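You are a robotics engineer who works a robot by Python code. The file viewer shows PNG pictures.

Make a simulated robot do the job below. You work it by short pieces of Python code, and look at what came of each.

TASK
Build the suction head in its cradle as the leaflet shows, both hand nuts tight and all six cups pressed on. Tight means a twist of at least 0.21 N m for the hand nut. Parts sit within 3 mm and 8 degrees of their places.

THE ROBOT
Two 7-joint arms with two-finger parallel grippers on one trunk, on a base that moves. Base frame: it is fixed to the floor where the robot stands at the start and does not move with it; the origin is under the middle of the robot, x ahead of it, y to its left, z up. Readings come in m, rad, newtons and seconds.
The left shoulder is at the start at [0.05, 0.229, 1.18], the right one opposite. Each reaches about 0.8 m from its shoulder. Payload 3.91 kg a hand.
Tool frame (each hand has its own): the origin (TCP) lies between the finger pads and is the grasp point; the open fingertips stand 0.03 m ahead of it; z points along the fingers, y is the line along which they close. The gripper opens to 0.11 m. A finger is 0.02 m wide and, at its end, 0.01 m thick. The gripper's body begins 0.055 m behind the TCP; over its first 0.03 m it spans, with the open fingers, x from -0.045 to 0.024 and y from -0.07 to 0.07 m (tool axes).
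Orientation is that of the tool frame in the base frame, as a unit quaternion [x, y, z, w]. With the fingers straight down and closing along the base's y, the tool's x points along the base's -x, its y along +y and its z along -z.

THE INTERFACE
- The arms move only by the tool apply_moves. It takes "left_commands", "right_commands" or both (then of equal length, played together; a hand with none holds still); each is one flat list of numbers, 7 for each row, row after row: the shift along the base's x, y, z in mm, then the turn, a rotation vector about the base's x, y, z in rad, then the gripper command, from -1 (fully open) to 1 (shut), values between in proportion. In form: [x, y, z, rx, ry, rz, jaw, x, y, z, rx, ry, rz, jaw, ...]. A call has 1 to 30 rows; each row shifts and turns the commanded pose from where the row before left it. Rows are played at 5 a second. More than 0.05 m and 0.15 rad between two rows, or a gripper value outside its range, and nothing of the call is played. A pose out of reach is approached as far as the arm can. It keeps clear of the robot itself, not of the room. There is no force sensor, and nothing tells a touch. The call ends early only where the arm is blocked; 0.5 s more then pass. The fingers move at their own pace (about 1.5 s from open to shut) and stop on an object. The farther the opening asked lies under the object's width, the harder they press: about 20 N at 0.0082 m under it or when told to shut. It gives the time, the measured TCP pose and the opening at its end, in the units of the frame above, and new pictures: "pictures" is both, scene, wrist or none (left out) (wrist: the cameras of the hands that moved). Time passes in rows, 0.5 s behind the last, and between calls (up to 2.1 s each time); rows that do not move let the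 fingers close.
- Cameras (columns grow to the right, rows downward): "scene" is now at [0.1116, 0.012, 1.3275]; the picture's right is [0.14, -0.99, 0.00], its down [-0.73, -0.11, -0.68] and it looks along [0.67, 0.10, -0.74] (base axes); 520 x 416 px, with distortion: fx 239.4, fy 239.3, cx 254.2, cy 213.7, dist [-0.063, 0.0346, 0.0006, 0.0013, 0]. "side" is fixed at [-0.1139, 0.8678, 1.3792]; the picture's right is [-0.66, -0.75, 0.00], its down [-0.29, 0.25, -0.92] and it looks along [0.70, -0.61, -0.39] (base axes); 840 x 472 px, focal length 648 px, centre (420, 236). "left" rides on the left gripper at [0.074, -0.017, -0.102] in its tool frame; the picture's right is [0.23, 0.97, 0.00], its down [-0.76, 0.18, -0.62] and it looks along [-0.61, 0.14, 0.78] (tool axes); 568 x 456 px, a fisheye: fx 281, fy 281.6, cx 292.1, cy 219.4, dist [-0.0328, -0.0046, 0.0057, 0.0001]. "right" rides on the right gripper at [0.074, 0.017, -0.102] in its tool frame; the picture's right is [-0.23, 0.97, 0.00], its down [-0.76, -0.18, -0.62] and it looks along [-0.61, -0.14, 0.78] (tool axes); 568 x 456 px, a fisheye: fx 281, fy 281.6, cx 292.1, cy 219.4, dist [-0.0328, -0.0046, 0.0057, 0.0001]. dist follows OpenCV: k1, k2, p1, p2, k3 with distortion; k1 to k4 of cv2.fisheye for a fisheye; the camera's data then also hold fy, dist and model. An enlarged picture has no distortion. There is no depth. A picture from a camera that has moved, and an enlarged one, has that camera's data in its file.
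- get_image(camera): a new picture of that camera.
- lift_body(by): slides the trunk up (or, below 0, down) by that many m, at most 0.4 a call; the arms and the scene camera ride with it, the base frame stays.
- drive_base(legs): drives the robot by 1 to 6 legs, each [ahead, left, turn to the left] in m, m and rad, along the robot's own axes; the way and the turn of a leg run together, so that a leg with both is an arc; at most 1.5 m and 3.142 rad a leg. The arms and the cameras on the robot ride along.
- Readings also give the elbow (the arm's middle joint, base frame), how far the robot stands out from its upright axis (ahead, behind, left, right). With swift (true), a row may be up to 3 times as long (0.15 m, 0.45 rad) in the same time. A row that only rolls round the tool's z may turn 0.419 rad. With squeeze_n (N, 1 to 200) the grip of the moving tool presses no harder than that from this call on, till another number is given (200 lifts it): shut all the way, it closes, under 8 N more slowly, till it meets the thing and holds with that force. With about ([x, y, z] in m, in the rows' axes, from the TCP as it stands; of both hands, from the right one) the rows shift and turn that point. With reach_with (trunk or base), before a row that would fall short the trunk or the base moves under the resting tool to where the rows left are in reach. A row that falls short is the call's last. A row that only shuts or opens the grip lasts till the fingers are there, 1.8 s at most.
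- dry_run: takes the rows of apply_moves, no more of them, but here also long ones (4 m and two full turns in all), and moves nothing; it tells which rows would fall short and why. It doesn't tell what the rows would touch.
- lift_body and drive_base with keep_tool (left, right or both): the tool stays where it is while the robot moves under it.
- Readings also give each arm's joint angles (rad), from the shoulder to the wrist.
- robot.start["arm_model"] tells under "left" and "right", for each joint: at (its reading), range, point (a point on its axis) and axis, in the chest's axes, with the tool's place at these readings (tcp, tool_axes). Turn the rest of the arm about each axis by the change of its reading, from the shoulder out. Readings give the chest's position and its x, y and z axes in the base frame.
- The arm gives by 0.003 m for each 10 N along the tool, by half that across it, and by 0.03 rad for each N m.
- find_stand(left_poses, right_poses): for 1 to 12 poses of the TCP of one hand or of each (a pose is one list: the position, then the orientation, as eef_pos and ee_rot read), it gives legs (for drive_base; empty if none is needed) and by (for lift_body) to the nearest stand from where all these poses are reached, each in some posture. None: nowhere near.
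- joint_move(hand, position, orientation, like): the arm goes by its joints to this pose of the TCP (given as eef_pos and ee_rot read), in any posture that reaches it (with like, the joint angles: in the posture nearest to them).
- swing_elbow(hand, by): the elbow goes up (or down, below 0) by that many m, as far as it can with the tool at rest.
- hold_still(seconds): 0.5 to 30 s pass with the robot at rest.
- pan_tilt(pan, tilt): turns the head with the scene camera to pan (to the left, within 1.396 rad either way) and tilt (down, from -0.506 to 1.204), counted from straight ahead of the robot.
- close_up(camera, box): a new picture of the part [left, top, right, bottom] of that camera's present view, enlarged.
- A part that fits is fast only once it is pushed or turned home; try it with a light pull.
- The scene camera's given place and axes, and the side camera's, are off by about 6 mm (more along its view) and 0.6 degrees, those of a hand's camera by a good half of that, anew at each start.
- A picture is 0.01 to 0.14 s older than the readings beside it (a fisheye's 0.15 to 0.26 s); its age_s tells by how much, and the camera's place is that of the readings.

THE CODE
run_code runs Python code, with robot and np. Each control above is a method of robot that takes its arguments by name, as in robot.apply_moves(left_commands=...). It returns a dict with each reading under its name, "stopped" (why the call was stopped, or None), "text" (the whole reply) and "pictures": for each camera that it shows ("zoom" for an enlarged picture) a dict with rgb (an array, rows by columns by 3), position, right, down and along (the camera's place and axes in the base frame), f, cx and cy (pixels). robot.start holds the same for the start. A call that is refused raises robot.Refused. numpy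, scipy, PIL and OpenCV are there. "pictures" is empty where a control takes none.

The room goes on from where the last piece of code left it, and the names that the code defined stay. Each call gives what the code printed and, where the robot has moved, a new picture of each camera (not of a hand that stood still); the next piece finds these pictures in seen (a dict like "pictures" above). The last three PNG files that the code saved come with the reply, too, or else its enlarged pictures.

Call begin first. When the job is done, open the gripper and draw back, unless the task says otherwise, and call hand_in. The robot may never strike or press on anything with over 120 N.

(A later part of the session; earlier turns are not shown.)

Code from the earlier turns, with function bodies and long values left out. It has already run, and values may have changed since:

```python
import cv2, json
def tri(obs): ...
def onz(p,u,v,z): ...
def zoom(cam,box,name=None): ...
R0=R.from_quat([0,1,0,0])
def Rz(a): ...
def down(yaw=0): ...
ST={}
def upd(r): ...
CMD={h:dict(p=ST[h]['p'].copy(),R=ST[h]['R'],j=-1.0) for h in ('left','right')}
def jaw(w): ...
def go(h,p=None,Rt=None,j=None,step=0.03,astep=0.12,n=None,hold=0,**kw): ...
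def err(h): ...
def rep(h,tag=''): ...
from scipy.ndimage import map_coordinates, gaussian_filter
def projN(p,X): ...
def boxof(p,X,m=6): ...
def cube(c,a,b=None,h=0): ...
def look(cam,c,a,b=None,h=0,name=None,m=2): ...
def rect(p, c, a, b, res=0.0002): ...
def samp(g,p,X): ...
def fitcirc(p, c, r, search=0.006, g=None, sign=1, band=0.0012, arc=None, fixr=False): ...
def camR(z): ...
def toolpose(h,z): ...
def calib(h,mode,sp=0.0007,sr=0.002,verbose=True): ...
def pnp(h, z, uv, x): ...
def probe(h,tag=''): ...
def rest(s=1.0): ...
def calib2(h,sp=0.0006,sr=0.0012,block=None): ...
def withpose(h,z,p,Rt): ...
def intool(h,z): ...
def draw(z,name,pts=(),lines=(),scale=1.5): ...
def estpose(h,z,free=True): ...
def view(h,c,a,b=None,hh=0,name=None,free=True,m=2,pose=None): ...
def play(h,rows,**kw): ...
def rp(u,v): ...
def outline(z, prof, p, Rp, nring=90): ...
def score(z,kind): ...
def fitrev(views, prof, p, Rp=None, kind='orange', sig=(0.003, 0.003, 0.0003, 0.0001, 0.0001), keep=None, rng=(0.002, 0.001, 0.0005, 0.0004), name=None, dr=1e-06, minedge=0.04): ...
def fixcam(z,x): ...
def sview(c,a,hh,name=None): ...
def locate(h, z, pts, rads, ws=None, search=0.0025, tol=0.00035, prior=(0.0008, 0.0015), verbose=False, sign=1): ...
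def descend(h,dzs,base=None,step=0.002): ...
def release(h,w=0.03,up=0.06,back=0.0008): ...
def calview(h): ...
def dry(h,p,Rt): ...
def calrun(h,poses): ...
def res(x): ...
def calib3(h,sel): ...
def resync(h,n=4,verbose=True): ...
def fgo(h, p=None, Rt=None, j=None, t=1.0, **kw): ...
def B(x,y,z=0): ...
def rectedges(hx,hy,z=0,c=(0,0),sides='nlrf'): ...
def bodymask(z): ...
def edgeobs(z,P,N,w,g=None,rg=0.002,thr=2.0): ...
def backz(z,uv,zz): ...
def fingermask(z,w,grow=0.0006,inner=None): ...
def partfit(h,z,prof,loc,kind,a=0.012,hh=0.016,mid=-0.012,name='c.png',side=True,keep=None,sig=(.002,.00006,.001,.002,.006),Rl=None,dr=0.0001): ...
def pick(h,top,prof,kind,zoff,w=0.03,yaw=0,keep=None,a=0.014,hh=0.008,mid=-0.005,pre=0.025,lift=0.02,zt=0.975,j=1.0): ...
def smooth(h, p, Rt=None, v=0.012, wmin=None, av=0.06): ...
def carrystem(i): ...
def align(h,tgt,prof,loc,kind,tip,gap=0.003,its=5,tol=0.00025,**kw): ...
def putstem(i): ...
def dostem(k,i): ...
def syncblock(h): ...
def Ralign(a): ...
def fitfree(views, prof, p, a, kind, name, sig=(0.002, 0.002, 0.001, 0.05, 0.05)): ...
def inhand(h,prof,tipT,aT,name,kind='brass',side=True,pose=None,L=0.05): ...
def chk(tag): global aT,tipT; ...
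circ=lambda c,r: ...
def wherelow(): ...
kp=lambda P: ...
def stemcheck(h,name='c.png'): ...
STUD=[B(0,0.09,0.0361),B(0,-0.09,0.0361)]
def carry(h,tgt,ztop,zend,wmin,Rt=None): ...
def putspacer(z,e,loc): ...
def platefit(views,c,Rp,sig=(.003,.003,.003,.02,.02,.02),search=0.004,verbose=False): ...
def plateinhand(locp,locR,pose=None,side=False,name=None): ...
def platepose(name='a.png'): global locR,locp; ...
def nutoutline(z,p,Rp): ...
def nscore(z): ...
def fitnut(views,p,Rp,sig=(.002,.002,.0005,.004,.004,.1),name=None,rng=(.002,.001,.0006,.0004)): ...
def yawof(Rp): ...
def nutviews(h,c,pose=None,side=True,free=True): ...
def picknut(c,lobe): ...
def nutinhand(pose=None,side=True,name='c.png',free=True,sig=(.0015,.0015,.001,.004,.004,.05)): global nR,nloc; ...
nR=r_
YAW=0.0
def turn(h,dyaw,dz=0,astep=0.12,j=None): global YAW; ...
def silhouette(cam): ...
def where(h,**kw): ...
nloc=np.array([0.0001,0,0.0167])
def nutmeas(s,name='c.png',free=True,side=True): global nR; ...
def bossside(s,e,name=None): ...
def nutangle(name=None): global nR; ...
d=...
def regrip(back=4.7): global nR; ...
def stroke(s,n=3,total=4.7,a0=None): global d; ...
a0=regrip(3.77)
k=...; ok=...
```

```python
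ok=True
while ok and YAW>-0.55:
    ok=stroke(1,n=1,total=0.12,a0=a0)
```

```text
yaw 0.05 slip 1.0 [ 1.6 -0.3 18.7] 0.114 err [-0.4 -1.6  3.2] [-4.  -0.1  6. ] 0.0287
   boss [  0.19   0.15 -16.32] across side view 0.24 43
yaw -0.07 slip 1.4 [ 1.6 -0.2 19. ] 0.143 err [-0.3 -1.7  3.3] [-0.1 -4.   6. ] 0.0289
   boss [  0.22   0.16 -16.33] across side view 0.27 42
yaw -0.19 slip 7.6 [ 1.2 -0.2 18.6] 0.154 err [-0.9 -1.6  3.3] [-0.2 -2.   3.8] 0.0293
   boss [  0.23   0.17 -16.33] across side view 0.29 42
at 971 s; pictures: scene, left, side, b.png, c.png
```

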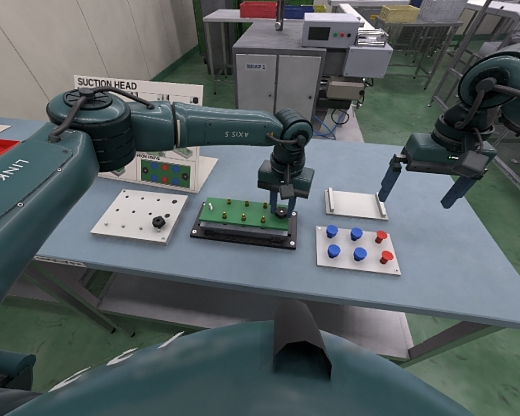

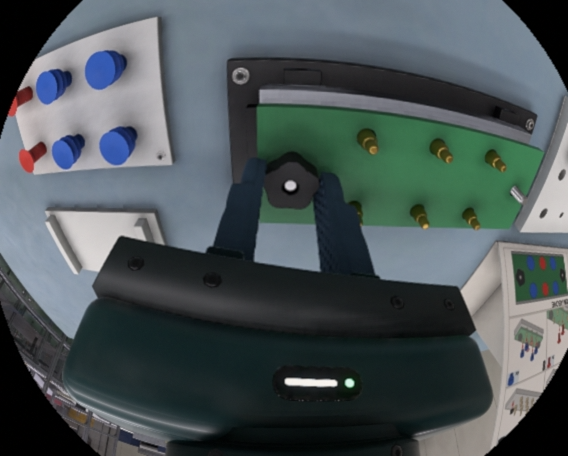

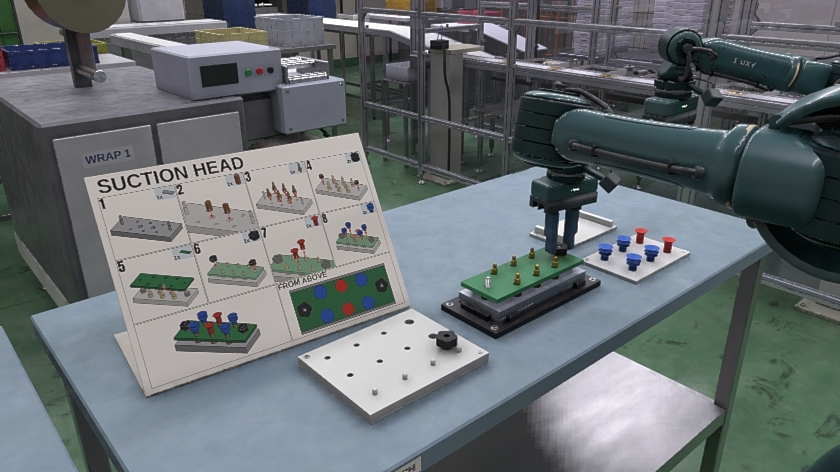

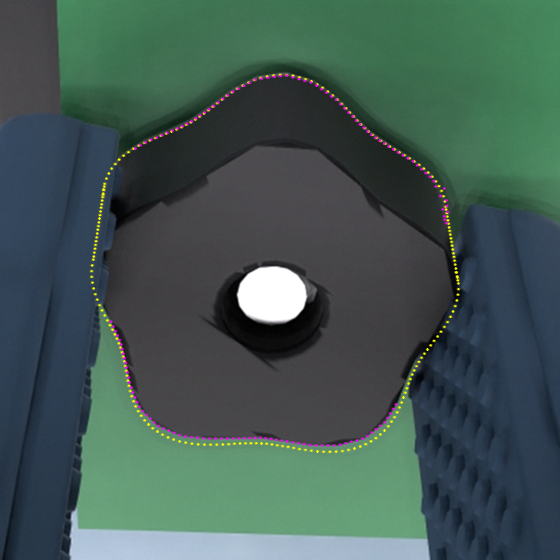

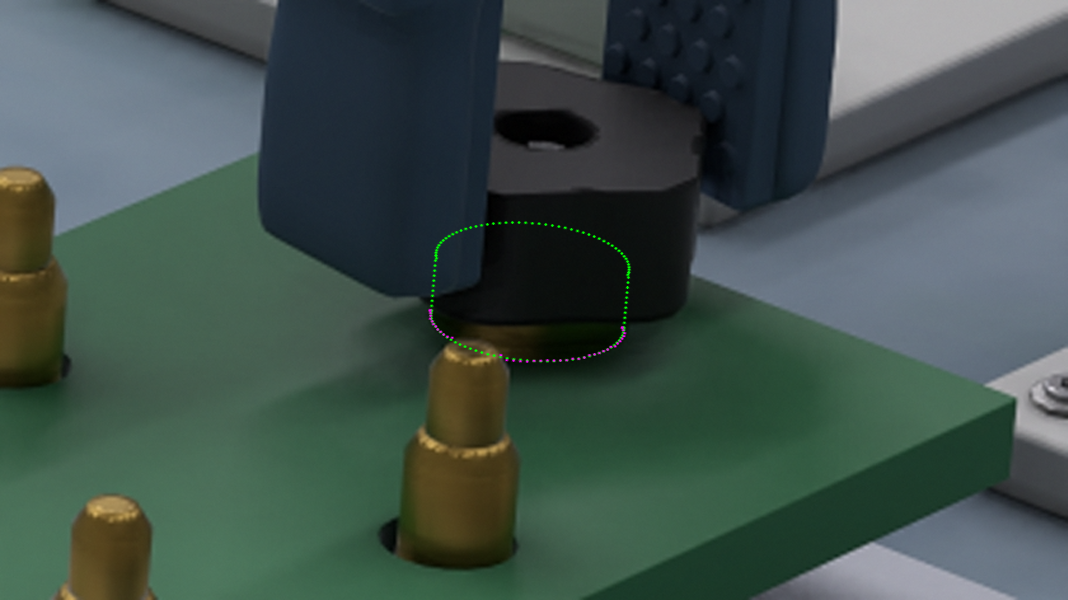

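```python
def toolyaw(n=2):
    o=[]
    for i in range(n):
        raw=robot.get_image(camera='left')['pictures']['left']; pose=estpose('left',raw,False); q=withpose('left',raw,*pose)
        if i==0 and 'box' not in TY: TY['box']=boxof(q,cube(B(-0.003,TY['y'],0.02),0.045,0.05),2); TY['pose']=pose
        z=withpose('left',zoom('left',TY['box']),*TY['pose']); o.append(z['rgb'].astype(np.float32))
    z['rgb']=np.mean(o,0); return z
def twist(za,zb):
    # rigid motion of the plate's plane between two pictures taken with one and the same assumed pose
    c=B(-0.003,TY['y'],0.02); ims=[]
    for z in(za,zb):
        im=rect(z,c,0.05,0.05,0.0002); ims.append(gaussian_filter(im[...,1]-0.5*(im[...,0]+im[...,2])+0.3*im.mean(-1),1.0).astype(np.float32))
    mz=dict(za); mz['rgb']=((fingermask(za,0.028,0.003)|fingermask(za,0.043,0.003))==0).astype(np.float32)*(~bodymask(za)); m=(rect(mz,c,0.05,0.05,0.0002)>0.99).astype(np.uint8); m=cv2.erode(m,np.ones((9,9),np.uint8))
    cc,Wm=cv2.findTransformECC(ims[0],ims[1],np.eye(2,3,dtype=np.float32),cv2.MOTION_EUCLIDEAN,(3,200,1e-7),m,3)
    return np.arctan2(Wm[1,0],Wm[0,0])*1000,Wm[:,2]*0.2,cc
TY=dict(y=-0.025)
za=toolyaw(); ya=yawof(where('left',free=False)[0]['tR']*R0.inv()); rep('left')
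go('left',j=jaw(0.041)); rest(1.0); zb=toolyaw(); yb=yawof(where('left',free=False)[0]['tR']*R0.inv()); rep('left')
print('spring-back mrad: edges',(yb-ya)*1000,'image',twist(za,zb))
a,l,inf=nutangle('b.png'); print(a%72,l)
```

```text
left p [0.5164 0.0038 0.9422] dp [-0.9 -1.6  3.3] dr [-0.2 -2.   3.8] w 0.0293 q7 -2.246 t 970.6
 left p [0.5164 0.0038 0.9422] dp [-0.9 -1.6  3.3] dr [-0.2 -2.  -2.4] w 0.0415 q7 -2.255 t 972.2
spring-back mrad: edges -9.381734025841387 image (np.float32(-9.114166), array([-0.3632,  1.0698], dtype=float32), 0.9979023920157114)
44.92747322484382 [ 0.0008 -0.0002  0.0197]
at 972 s; pictures: scene, left, side, b.png
```

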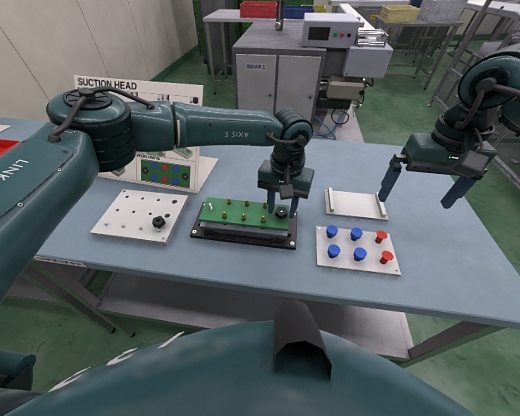

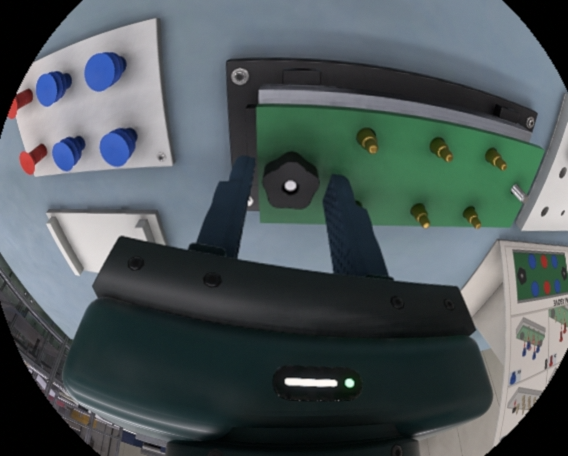

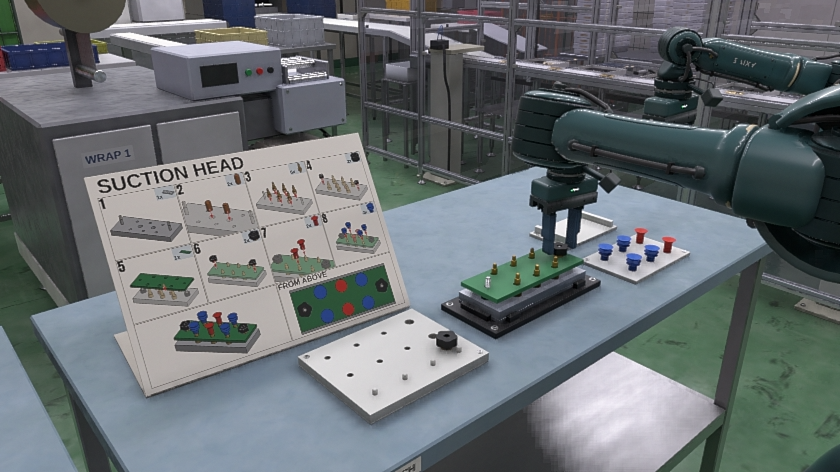

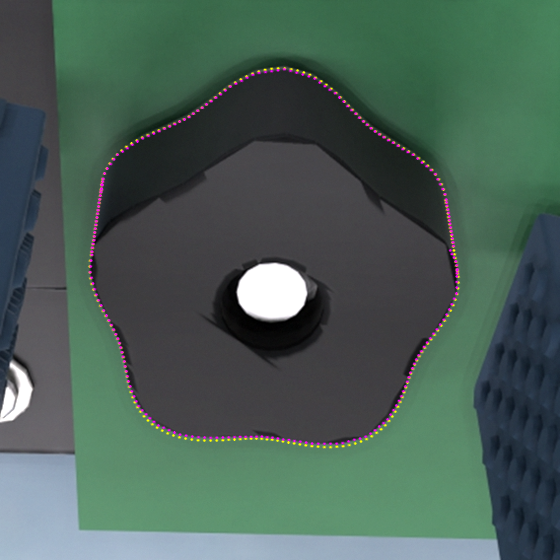

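```python
def springback():
    TY.pop('box',None); za=toolyaw(); go('left',j=jaw(0.041)); rest(1.0); zb=toolyaw(); s=twist(za,zb); print('spring-back',round(float(s[0]),1),'mrad =',round(-float(s[0])/30,2),'N m',s[1:]); return -float(s[0])/30
def finaltight(s,a):
    global nR,nloc
    back=np.radians(a%36+36); print('back',back)
    go('left',CMD['left']['p']-[0,0,max(0,l[2]-0.0165)]); turn('left',back); rest(0.5); nR=R0.inv()*Rz(np.radians(a)-back)
    go('left',j=1.0); rest(0.6); a0,l2,inf=nutangle('b.png'); print('grip',a0%72,l2*1000)
    for k in range(10):
        turn('left',-0.06,astep=0.03); rest(0.7); a1,l2,inf=nutangle('b.png'); print('turned',round(np.degrees(0.06*(k+1)),1),'slip',round(a1-a0,1),np.round(err('left')[1],1),ST['left']['w'])
        if a1-a0>4: break
    return springback()
finaltight(1,a)
go('left',CMD['left']['p']+[0,0,0.02],step=0.006); go('left',CMD['left']['p']+[0,0,0.03],step=0.015); rest(0.8); resync('left',4)
sview(STUD[1]-[0,0,0.012],0.03,0.02,'c.png');
```

```text
back 0.7841323323751194
grip 71.70748007432019 [ 0.0422 -0.0628 17.7325]
turned 3.4 slip 1.8 [ 3.9  1.1 10.7] 0.0285
turned 6.9 slip 4.1 [-0.5  1.9  0.4] 0.0289
spring-back -1.4 mrad = 0.05 N m (array([-0.0038,  0.195 ], dtype=float32), 0.9991839471271066)
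resync [-1.  -2.2  3.4] [ 0.2 -0.2  0.4]
at 989 s; pictures: scene, left, side, b.png, c.png
```

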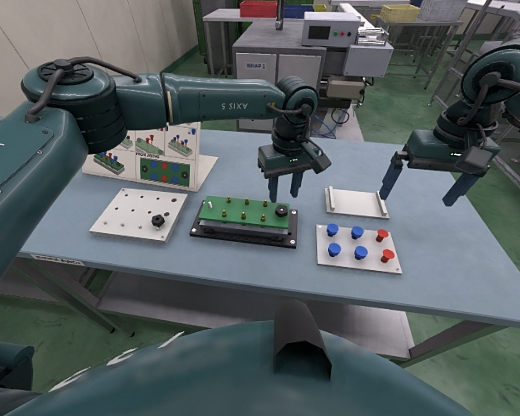

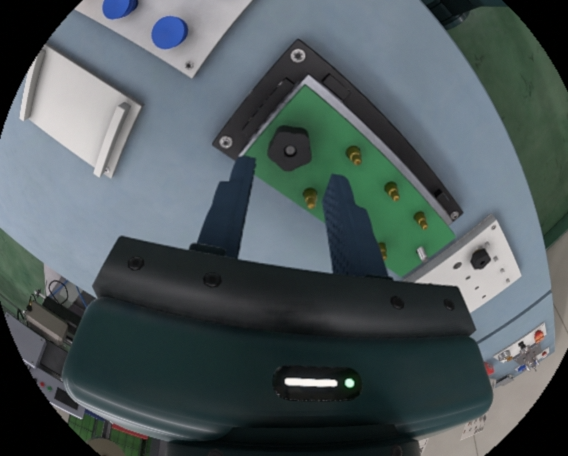

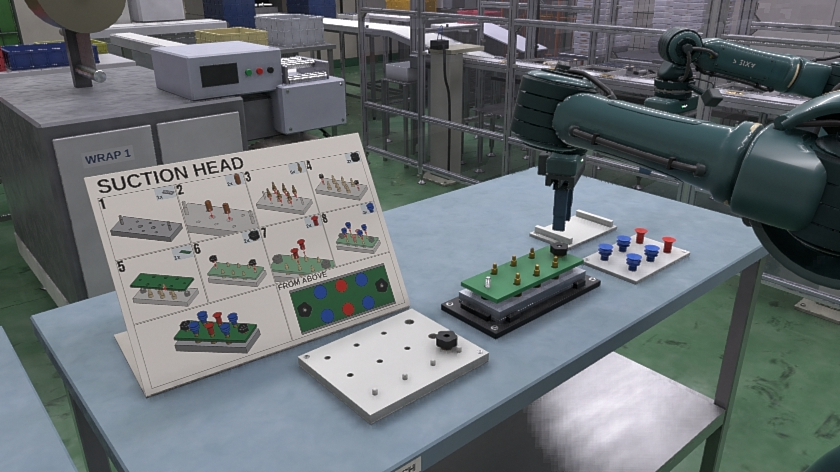

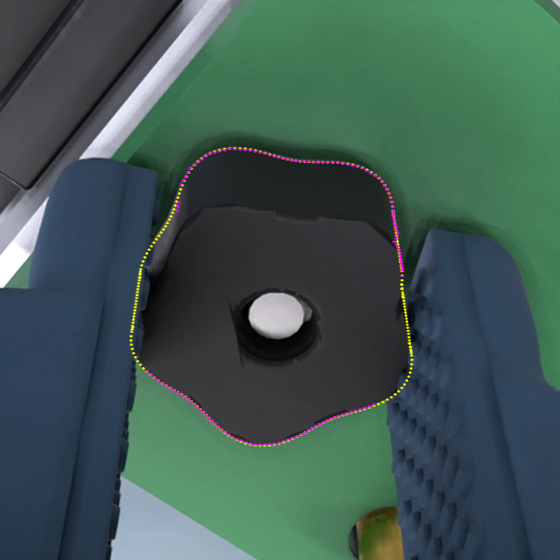

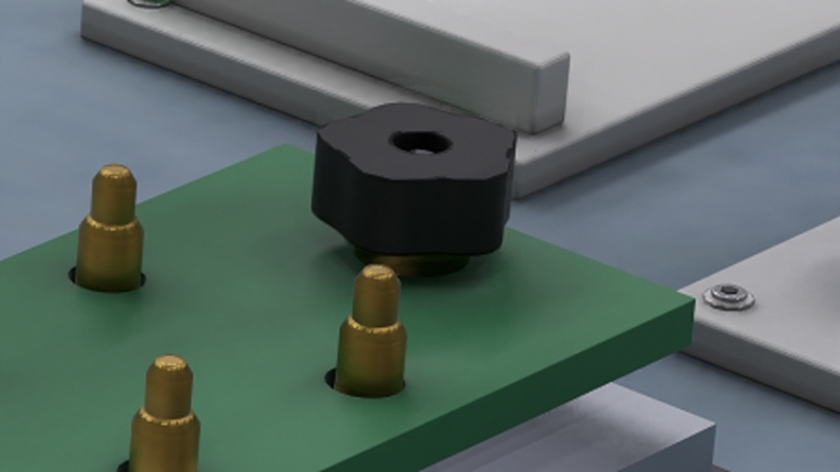

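```python
def nutworld():
    a,l,inf=nutangle(); return a,l
p=STUD[1]+[0,0,-0.0163+0.019+0.0168]; print(p,YAW)
go('left',[p[0],p[1],0.97]); fgo('left',p,step=0.006); rep('left'); a,l=nutworld(); print(a%72,l*1000)
TY.pop('box',None); z0=toolyaw(); out=[]
for k in range(10):
    turn('left',0.004); rest(0.8); z1=toolyaw(1); s=twist(z0,z1); out.append(round(float(s[0]),1))
print('free, +4 mrad a step:',out)
out=[]
for k in range(4):
    go('left',j=jaw(0.036 if k%2==0 else 0.041)); rest(0.8); z1=toolyaw(1); out.append(round(float(twist(z0,z1)[0]),1))
print('free, jaw moves only:',out); a,l=nutworld(); print(a%72,l*1000)
```

```text
[0.5151 0.0041 0.9377] 0.4721323323751208
 left p [0.5144 0.0044 0.9376] dp [-0.7  0.3 -0.1] dr [-0.2  0.2  0. ] w 0.0411 q7 -1.585 t 992.2
3.9743335786220086 [-0.3243 -1.7058 16.6838]
free, +4 mrad a step: [-0.1, 8.3, 8.3, 16.6, 16.7, 16.6, 25.0, 25.0, 33.3, 33.3]
free, jaw moves only: [33.3, 33.2, 33.3, 33.2]
1.9065710305026187 [-0.3795 -1.7288 16.7805]
at 1009 s; pictures: scene, left, side, 2067_zoom.png, 2071_zoom.png, 2074_zoom.png
```

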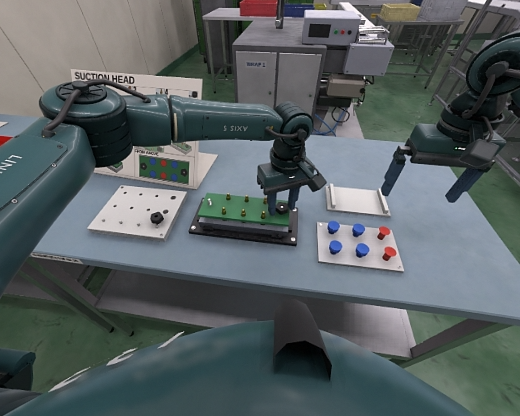

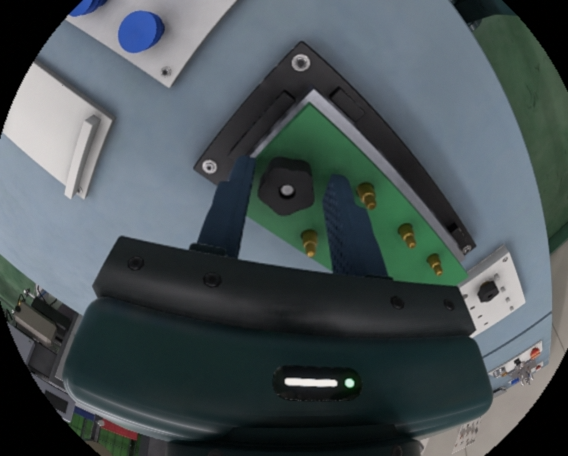

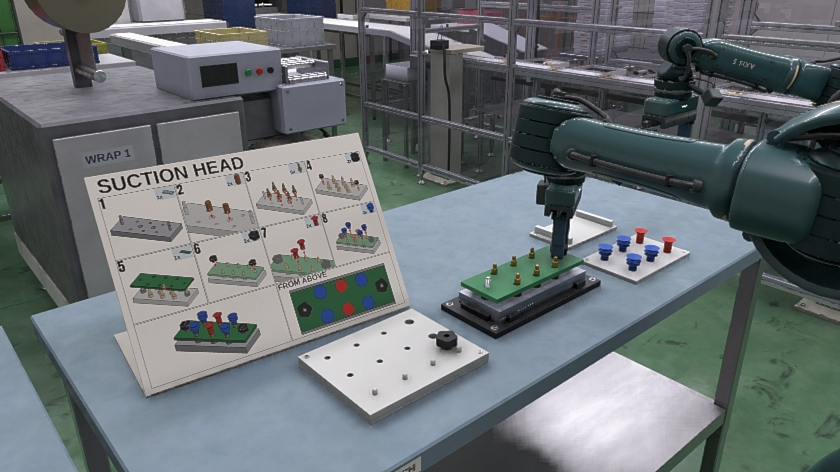

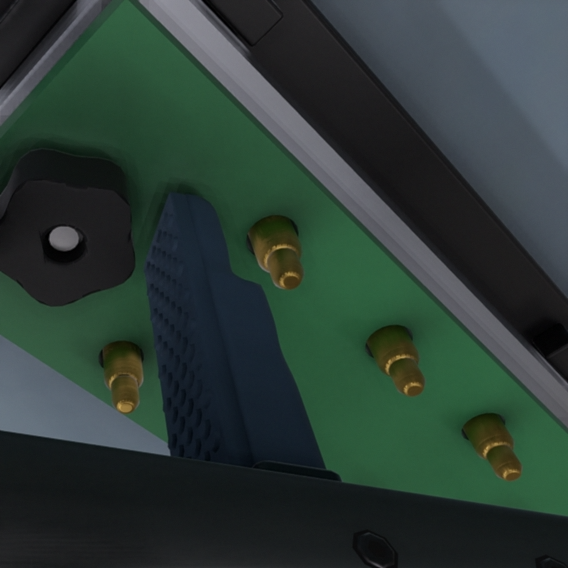

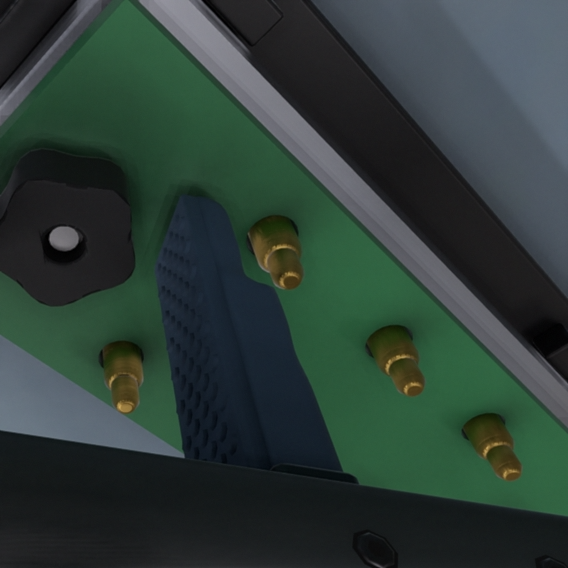

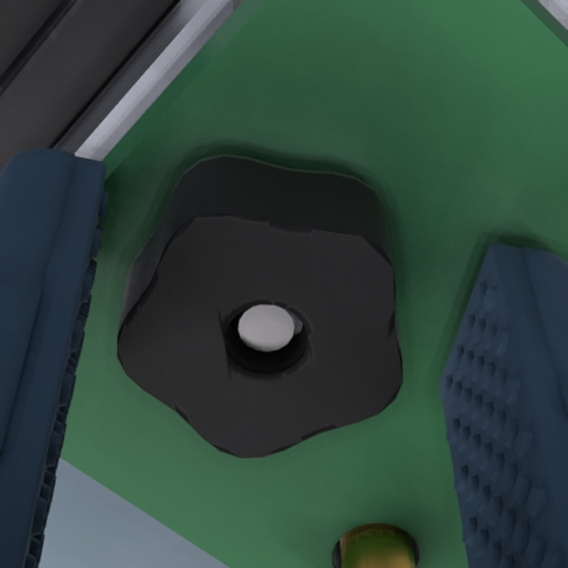

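```python
rest(0.5); rep('left'); print(YAW)
a,l=nutworld(); print(a%72,l*1000)
dl=ST['left']['R'].apply([l[0],l[1],0]); go('left',CMD['left']['p']+[dl[0],dl[1],0]); rest(0.8); a,l=nutworld(); print(a%72,l*1000)
QS=np.radians(0.5)
def torquetest(nmax=12):
    TY.pop('box',None); z0=toolyaw(); a0,_=nutworld()
    go('left',j=1.0); rest(0.8); t0=float(twist(z0,toolyaw(1))[0])/0.955; print('on closing',round(t0,1),ST['left']['w']); peak=0
    for k in range(1,nmax+1):
        turn('left',-QS); rest(0.7); t=float(twist(z0,toolyaw(1))[0])/0.955; a1,_=nutworld(); lag=t+k*QS*1000; peak=max(peak,lag)
        print(k,'tool',round(t,1),'lag',round(lag,1),'=',round(lag/30,2),'N m; nut turned',round(np.degrees(t/1000)+a1-a0,2),'deg; slip',round(a1-a0,1),ST['left']['w'])
    go('left',j=jaw(0.041)); rest(1.0); t=float(twist(z0,toolyaw(1))[0])/0.955; a1,_=nutworld()
    print('open: tool',round(t,1),'asked',round(-nmax*QS*1000,1),'nut turned',round(np.degrees(t/1000)+a1-a0,2),'peak',round(peak/30,2))
torquetest(12)
nutangle('b.png');
```

```text
left p [0.5144 0.0043 0.9376] dp [-0.7  0.2 -0.1] dr [-0.2  0.2 -5.1] w 0.0407 q7 -1.55 t 1009.5
0.5121323323751208
1.865032128533727 [-0.3816 -1.7271 16.7901]
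1.941843230181263 [ 0.8203  0.2603 16.6878]
on closing 0.6 0.0287
1 tool 0.6 lag 9.4 = 0.31 N m; nut turned 0.02 deg; slip -0.0 0.0287
2 tool -1.6 lag 15.8 = 0.53 N m; nut turned -0.07 deg; slip 0.0 0.0287
3 tool -10.4 lag 15.8 = 0.53 N m; nut turned -0.6 deg; slip -0.0 0.0287
4 tool -20.0 lag 14.9 = 0.5 N m; nut turned -1.03 deg; slip 0.1 0.0286
5 tool -29.0 lag 14.6 = 0.49 N m; nut turned -1.58 deg; slip 0.1 0.0286
6 tool -39.4 lag 13.0 = 0.43 N m; nut turned -2.17 deg; slip 0.1 0.0286
7 tool -43.6 lag 17.4 = 0.58 N m; nut turned -2.28 deg; slip 0.2 0.0286
8 tool -53.6 lag 16.2 = 0.54 N m; nut turned -2.83 deg; slip 0.2 0.0286
9 tool -64.3 lag 14.2 = 0.47 N m; nut turned -3.3 deg; slip 0.4 0.0286
10 tool -75.6 lag 11.7 = 0.39 N m; nut turned -4.0 deg; slip 0.3 0.029
11 tool -81.2 lag 14.8 = 0.49 N m; nut turned -4.29 deg; slip 0.4 0.029
12 tool -91.3 lag 13.4 = 0.45 N m; nut turned -4.69 deg; slip 0.5 0.029
open: tool -93.1 asked -104.7 nut turned -4.85 peak 0.58
at 1027 s; pictures: scene, left, side, b.png
```

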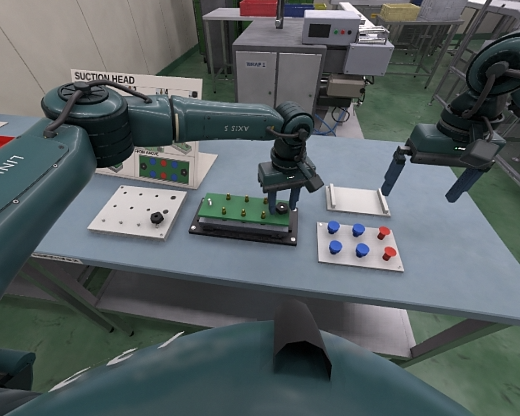

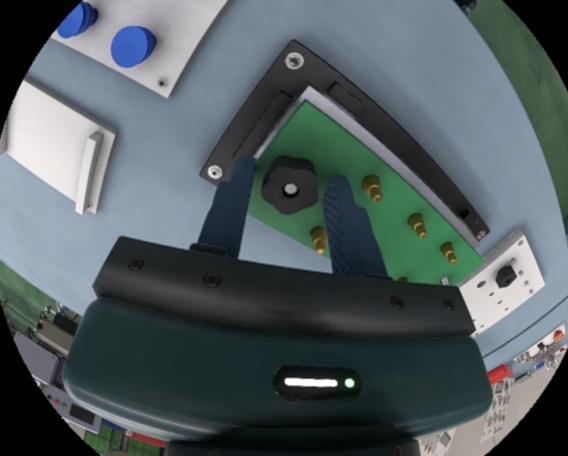

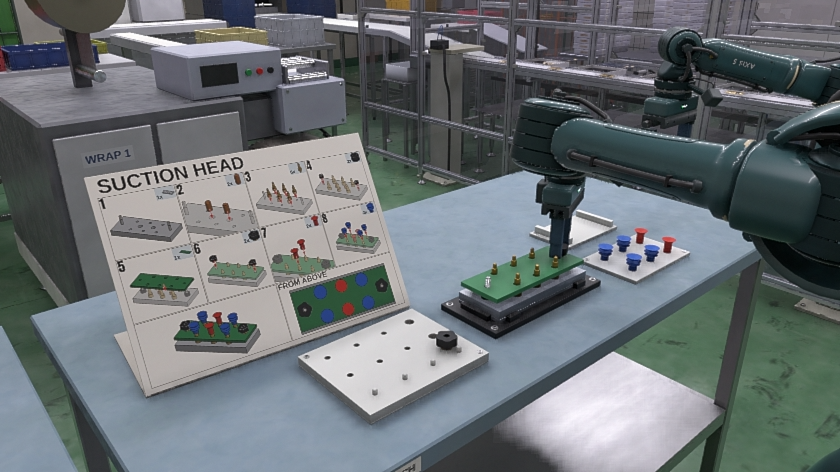

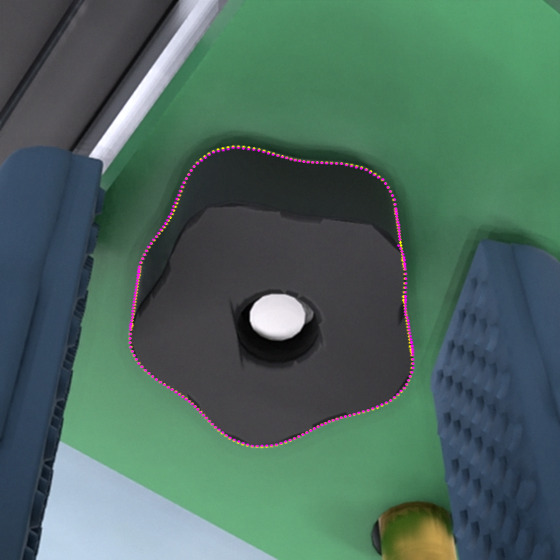

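```python
rep('left'); TY.pop('box',None); z0=toolyaw(); out=[]
for sgn in [-1]*3+[1]*5+[-1]*5:
    turn('left',sgn*QS); rest(0.7); out.append((sgn,round(float(twist(z0,toolyaw(1))[0])/0.955,1),float(ST['left']['q'][6])))
print(out)
nutangle('b.png');
```

```text
left p [0.5156 0.0038 0.9371] dp [-0.7  1.1 -0.6] dr [ 0.2 -1.7  3.1] w 0.0407 q7 -1.648 t 1026.9
[(-1, -8.9, -1.656), (-1, -17.6, -1.665), (-1, -26.4, -1.674), (1, -26.3, -1.674), (1, -12.0, -1.66), (1, -3.3, -1.651), (1, 5.4, -1.642), (1, 14.0, -1.634), (-1, 5.5, -1.642), (-1, -3.2, -1.651), (-1, -12.0, -1.66), (-1, -20.7, -1.669), (-1, -29.6, -1.677)]
at 1041 s; pictures: scene, side, b.png
```

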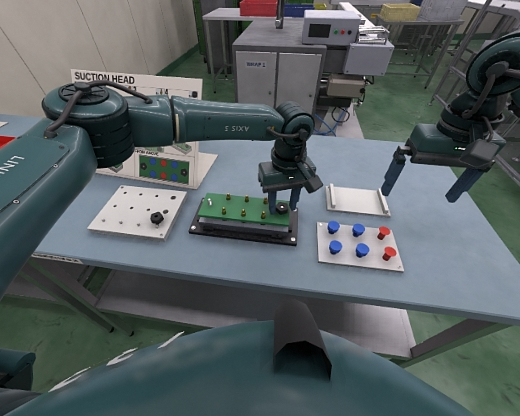

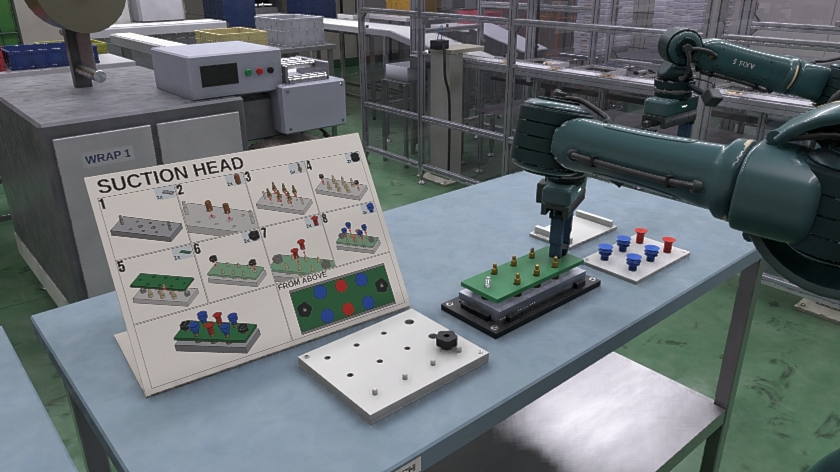

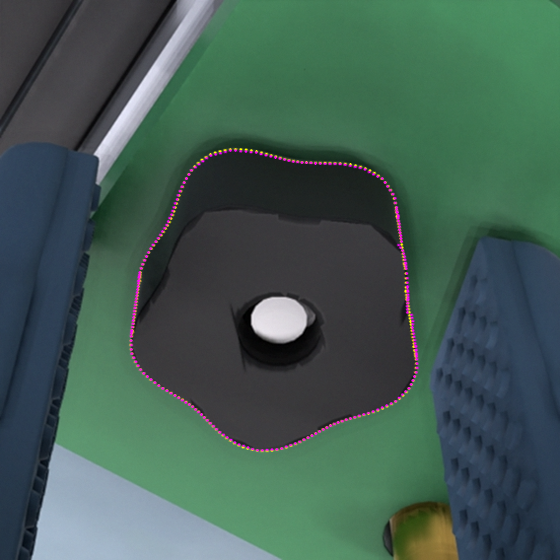

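```python
def centre():
    for i in range(2):
        a,l=nutworld(); dl=ST['left']['R'].apply([l[0],l[1],l[2]-0.0168])
        if np.linalg.norm(dl)<0.0011: break
        go('left',CMD['left']['p']+dl); rest(0.8)
    return nutworld()
def tighten(nmax=30,st=0.014,quiet=False):
    global nR
    a,l=nutworld(); back=np.radians((a+1)%36-1+(36 if YAW<0.8 else 0))
    turn('left',back+0.04); rest(0.4); turn('left',-0.02); rest(0.4); turn('left',-0.02); rest(0.6); nR=R0.inv()*Rz(np.radians(a)-back)
    a0,l=centre(); q0=ST['left']['q'][6]
    go('left',j=1.0); rest(0.7); print('grip',round(a0%36,1),np.round(l*1000,1),ST['left']['w'],'dq7',round((ST['left']['q'][6]-q0)*1000)); log=[]
    for k in range(1,nmax+1):
        turn('left',-st); rest(0.6); dq=ST['left']['q'][6]-q0; a1,_=nutworld(); log.append((round((dq+k*st)*1000),round(np.degrees(dq)+a1-a0,1),round(a1-a0,1)))
        if a1-a0>5: break
    print('(lag mrad, nut deg, slip deg)',[tuple(float(x) for x in t) for t in log])
    qa=ST['left']['q'][6]; go('left',j=jaw(0.041)); rest(1.0); qb=ST['left']['q'][6]; a1,_=nutworld(); adv=-(np.degrees(qb-q0)+a1-a0)
    print('spring-back',round((qa-qb)*1000),'mrad; rest offset',round((qb-q0+k*st)*1000),'; nut advanced',round(adv,1),'deg'); return adv
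tighten(); tighten()
d=bossside(1,np.array([0,0,-0.0163]),'c.png')
```

```text
Traceback (most recent call last):
  File "code76", line 19, in <module>
    tighten(); tighten()
    ~~~~~~~^^
  File "code76", line 10, in tighten
    turn('left',back+0.04); rest(0.4); turn('left',-0.02); rest(0.4); turn('left',-0.02); rest(0.6); nR=R0.inv()*Rz(np.radians(a)-back)
                            ~~~~^^^^^
  File "code11", line 1, in rest
    def rest(s=1.0): return upd(robot.hold_still(seconds=s))
                                ~~~~~~~~~~~~~~~~^^^^^^^^^^^
Refused: 0.4 is not a number from 0.5 to 30
at 1043 s; pictures: scene, left, side, 2253_zoom.png
```

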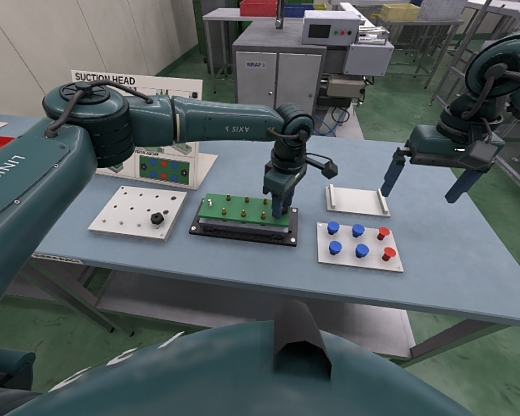

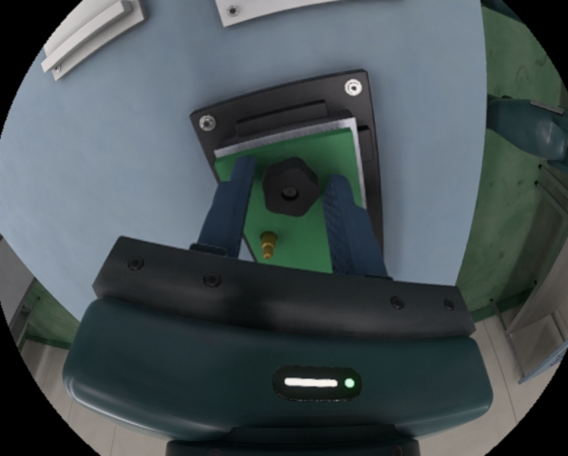

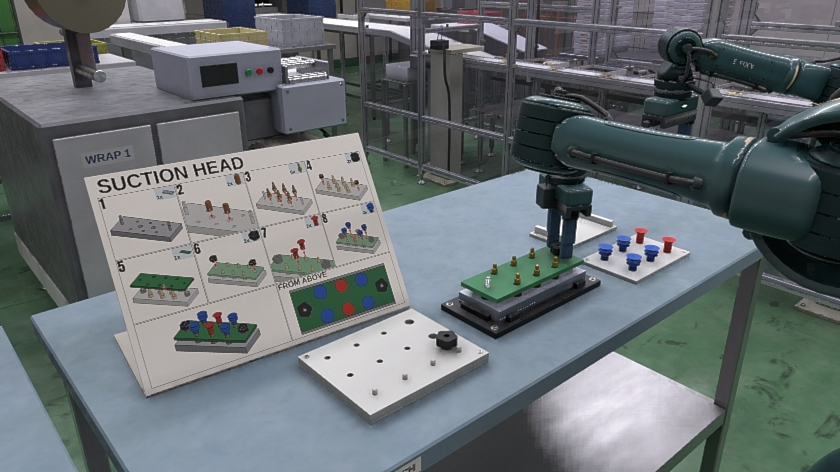

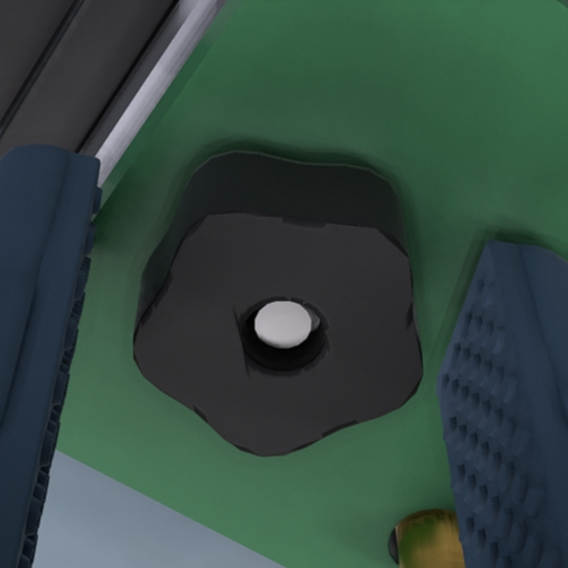

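```python
def rest(s=1.0): return upd(robot.hold_still(seconds=max(0.5,s)))
def findangle():
    global nR
    best=None
    for g_ in range(0,72,12):
        nR=R0.inv()*Rz(np.radians(g_)); a,l,inf=nutangle()
        sc=inf['n']/(inf['med']+0.05)
        if best is None or sc>best[0]: best=(sc,a,inf)
    nR=R0.inv()*Rz(np.radians(best[1])); print('angle',best); return best[1]
rest(0.6); findangle(); print(YAW)
tighten(); tighten()
d=bossside(1,np.array([0,0,-0.0163]),'c.png')
```

```text
angle (2404.255319148936, np.float64(34.32048105371496), {'n': 226, 'med': 0.044})
1.1205504522613015
grip 35.6 [ 0.2  0.3 16.4] 0.0287 dq7 0
(lag mrad, nut deg, slip deg) [(0.0, -0.6, 0.2), (3.0, -1.1, 0.4), (2.0, -1.8, 0.5), (5.0, -2.3, 0.6), (5.0, -2.8, 0.9), (5.0, -3.5, 1.1), (7.0, -4.1, 1.2), (7.0, -4.8, 1.3), (7.0, -5.4, 1.4), (4.0, -6.3, 1.5), (6.0, -6.9, 1.6), (6.0, -7.6, 1.7), (6.0, -8.3, 1.8), (7.0, -8.9, 1.9), (7.0, -9.6, 2.1), (9.0, -10.3, 2.0), (9.0, -11.0, 2.1), (11.0, -11.6, 2.2), (6.0, -12.4, 2.5), (9.0, -13.0, 2.6), (11.0, -13.6, 2.6), (6.0, -14.3, 3.0), (6.0, -14.8, 3.3), (8.0, -15.3, 3.5), (8.0, -15.9, 3.7), (8.0, -16.5, 3.9), (10.0, -16.9, 4.1), (10.0, -17.5, 4.4), (8.0, -18.1, 4.7), (10.0, -18.6, 4.9)]
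spring-back 11 mrad; rest offset -1 ; nut advanced 18.7 deg
grip 0.2 [-0.2 -0.1 16.6] 0.0287 dq7 2
(lag mrad, nut deg, slip deg) [(13.0, -0.3, -0.3), (7.0, -0.9, 0.3), (9.0, -1.5, 0.4), (11.0, -1.9, 0.7), (11.0, -2.5, 0.8), (13.0, -3.1, 1.0), (8.0, -3.7, 1.4), (13.0, -4.1, 1.5), (6.0, -4.9, 1.9), (8.0, -5.5, 2.0), (13.0, -6.0, 2.0), (4.0, -6.8, 2.6), (11.0, -7.1, 2.7), (10.0, -7.6, 3.0), (10.0, -8.1, 3.3), (10.0, -8.6, 3.6), (10.0, -9.1, 3.9), (15.0, -9.3, 4.3), (17.0, -9.3, 4.9), (15.0, -9.4, 5.8)]
spring-back 9 mrad; rest offset 6 ; nut advanced 9.4 deg
   boss [  0.07   0.05 -16.39] across side view 0.08 21
at 1108 s; pictures: scene, side, c.png
```

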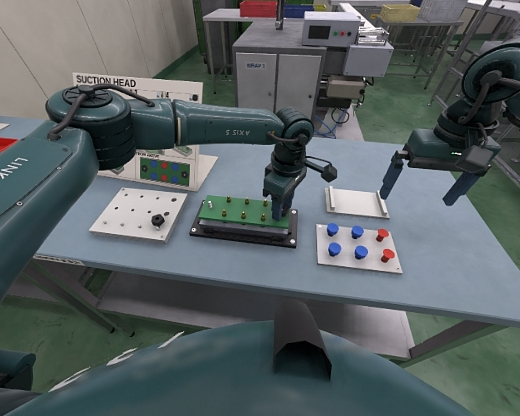

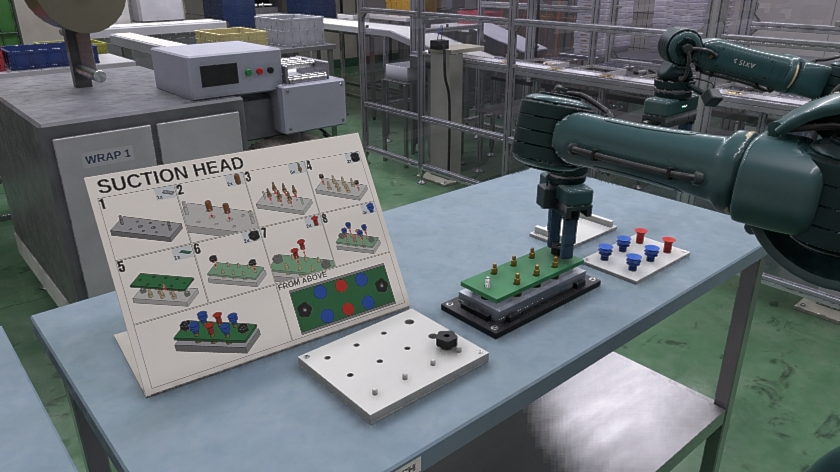

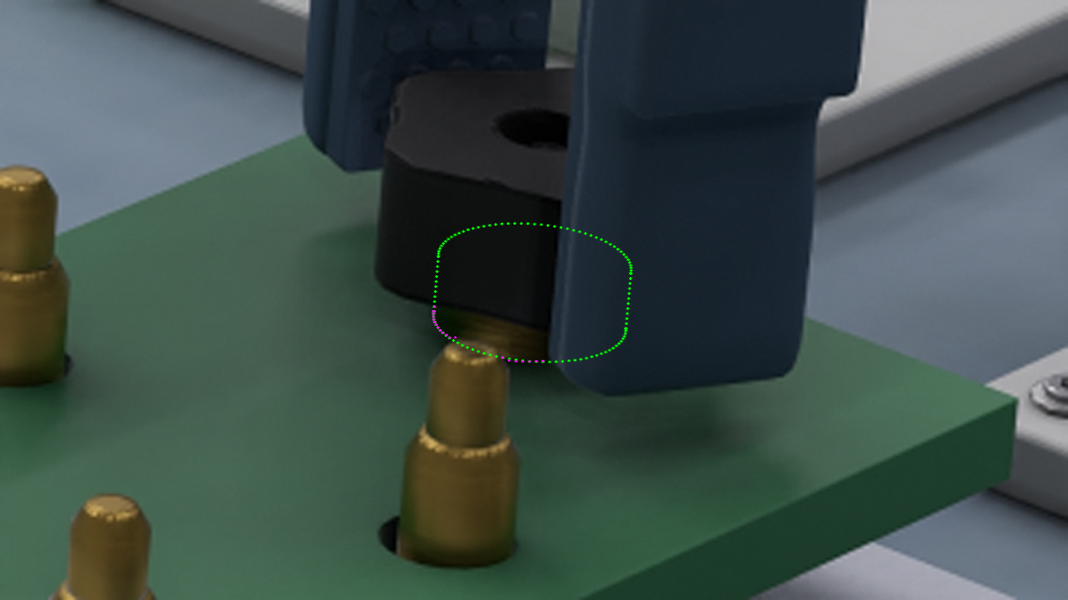

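```python
adv=tighten(nmax=24)
go('left',CMD['left']['p']+[0,0,0.02],step=0.006); go('left',CMD['left']['p']+[0,0,0.03],step=0.015); rest(0.8); resync('left',4)
sview(STUD[1]-[0,0,0.012],0.03,0.02,'c.png');
```

```text
grip 0.5 [ 0.2  0.6 16.4] 0.0289 dq7 2
(lag mrad, nut deg, slip deg) [(14.0, -0.0, -0.0), (16.0, -0.0, 0.7), (18.0, -0.1, 1.3), (21.0, -0.1, 1.9), (12.0, -0.2, 3.2), (12.0, -0.1, 4.0), (16.0, -0.1, 4.6), (14.0, -0.1, 5.5)]
spring-back 8 mrad; rest offset 6 ; nut advanced 0.0 deg
resync [-0.4 -0.1  0.2] [-2.2 -0.6  2.7]
at 1131 s; pictures: scene, left, side, c.png
```

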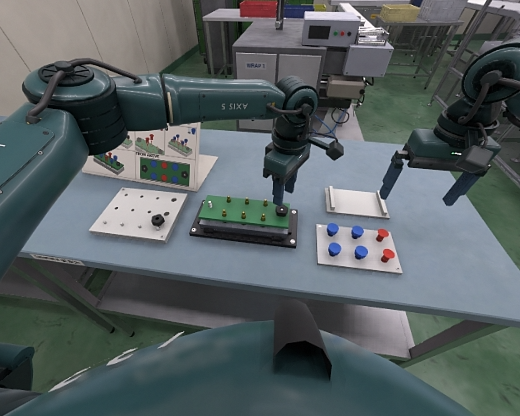

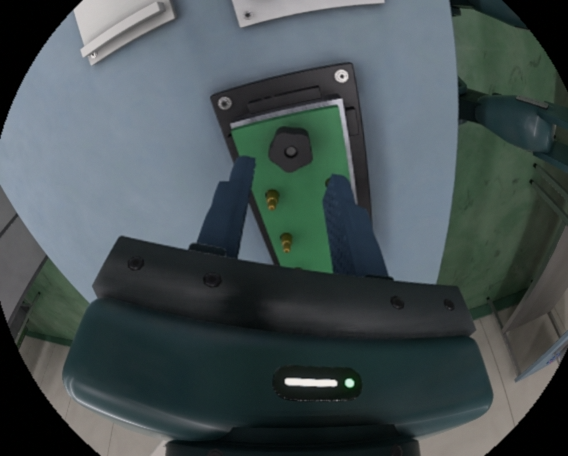

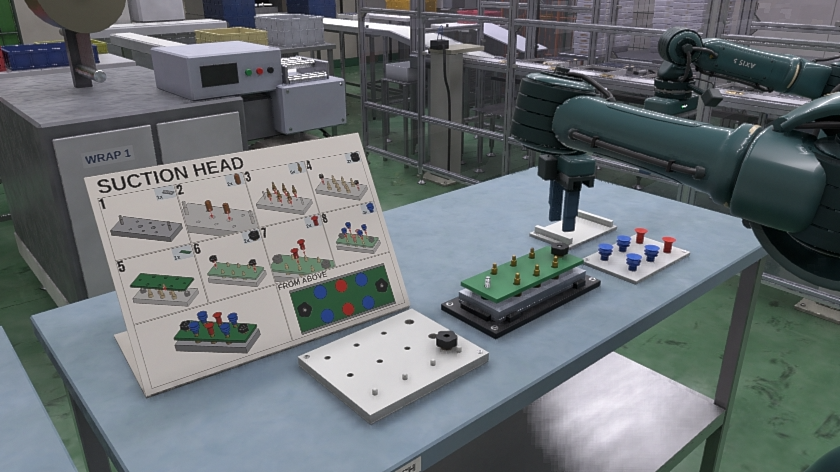

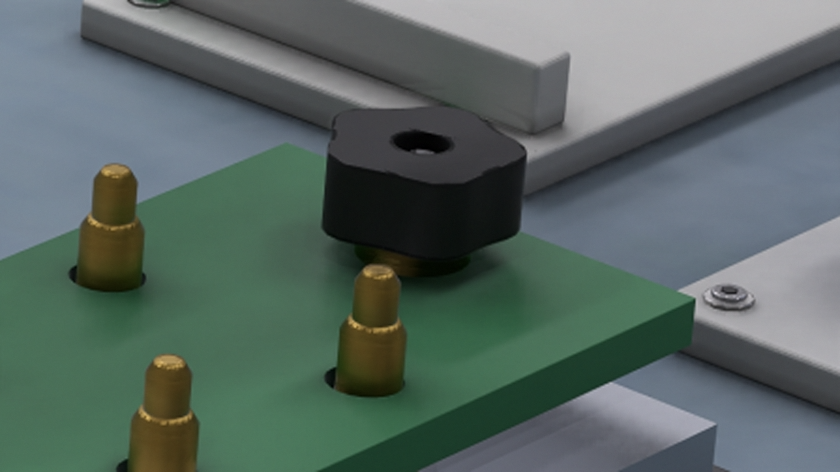

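```python
c=np.array([0.4708,0.3144,0.8858]); lobe=np.radians(-2.5)
go('left',[0.50,0.10,0.99],down(0)); go('left',[c[0],c[1],0.975],down(lobe),j=jaw(0.039)); fgo('left',c+[0,0,0.04],step=0.012)
vs=nutviews('left',c,side=False); pp,RR,inf=fitnut(vs,c,Rz(lobe),name='a.png'); z=vs[0]
dy=yawof(RR)-yawof(z['tR']*R0.inv()); dd=pp-z['tp']; print('pre',np.round(dd*1000,2),dy,inf); assert abs(dy)<0.12 and np.linalg.norm(dd[:2])<0.004
go('left',[CMD['left']['p'][0]+dd[0],CMD['left']['p'][1]+dd[1],c[2]+0.0172],Rz(dy)*CMD['left']['R'],step=0.006); rest(0.6)
go('left',j=1.0); rest(0.8); rep('left'); go('left',CMD['left']['p']+[0,0,0.018],step=0.003); rest(0.8); rep('left')
nloc=np.array([0,0,0.0168]); nR=R0.inv(); print(nutangle('b.png')); assert ST['left']['w']>0.027
smooth('left',[0.49,0.30,0.966],down(0),wmin=0.025,v=0.008); smooth('left',[STUD[0][0],STUD[0][1],0.966],wmin=0.025)
YAW=0.0; turn('left',4.7,astep=0.1); smooth('left',[STUD[0][0],STUD[0][1],0.960],wmin=0.025,v=0.005); rest(1); rep('left')
a,l,inf=nutangle(); nloc=np.array([l[0],0,l[2]])
z,e=nutmeas(0,'b.png'); bossside(0,e,'c.png');
```

```text
pre [ -0.16   0.1  -39.85] 0.008434936529801741 {'n': 236, 'med': 0.075}
 left p [0.4699 0.3149 0.9037] dp [-0.7  0.4  0.7] dr [-0.  -2.  -2.8] w 0.0285 q7 -2.505 t 1141.0
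 left p [0.4704 0.3139 0.9199] dp [-0.2 -0.6 -1.1] dr [-0.  -2.  -2.8] w 0.0285 q7 -2.505 t 1143.5
(np.float64(-0.07421196811053274), array([ 0.0008, -0.0001,  0.0166]), {'n': 141, 'med': 0.044})
 left p [0.5147 0.1842 0.9606] dp [-0.4  0.1  0.6] dr [-4.3 -1.4 -4.6] w 0.0285 q7 2.421 t 1160.9
2 e [-2.66  0.68  6.39] loc [ 0.67 -0.08 16.88] tilt [1.5 5. ] lobe 53.3 inhand 0.1 {'n': 195, 'med': 0.059} tool [-2.6  0.2 42.3] read [-0.4  0.1 42.4]
   boss [-1.92  1.37  6.37] across side view -0.49 41
at 1161 s; pictures: scene, left, side, a.png, b.png, c.png
```

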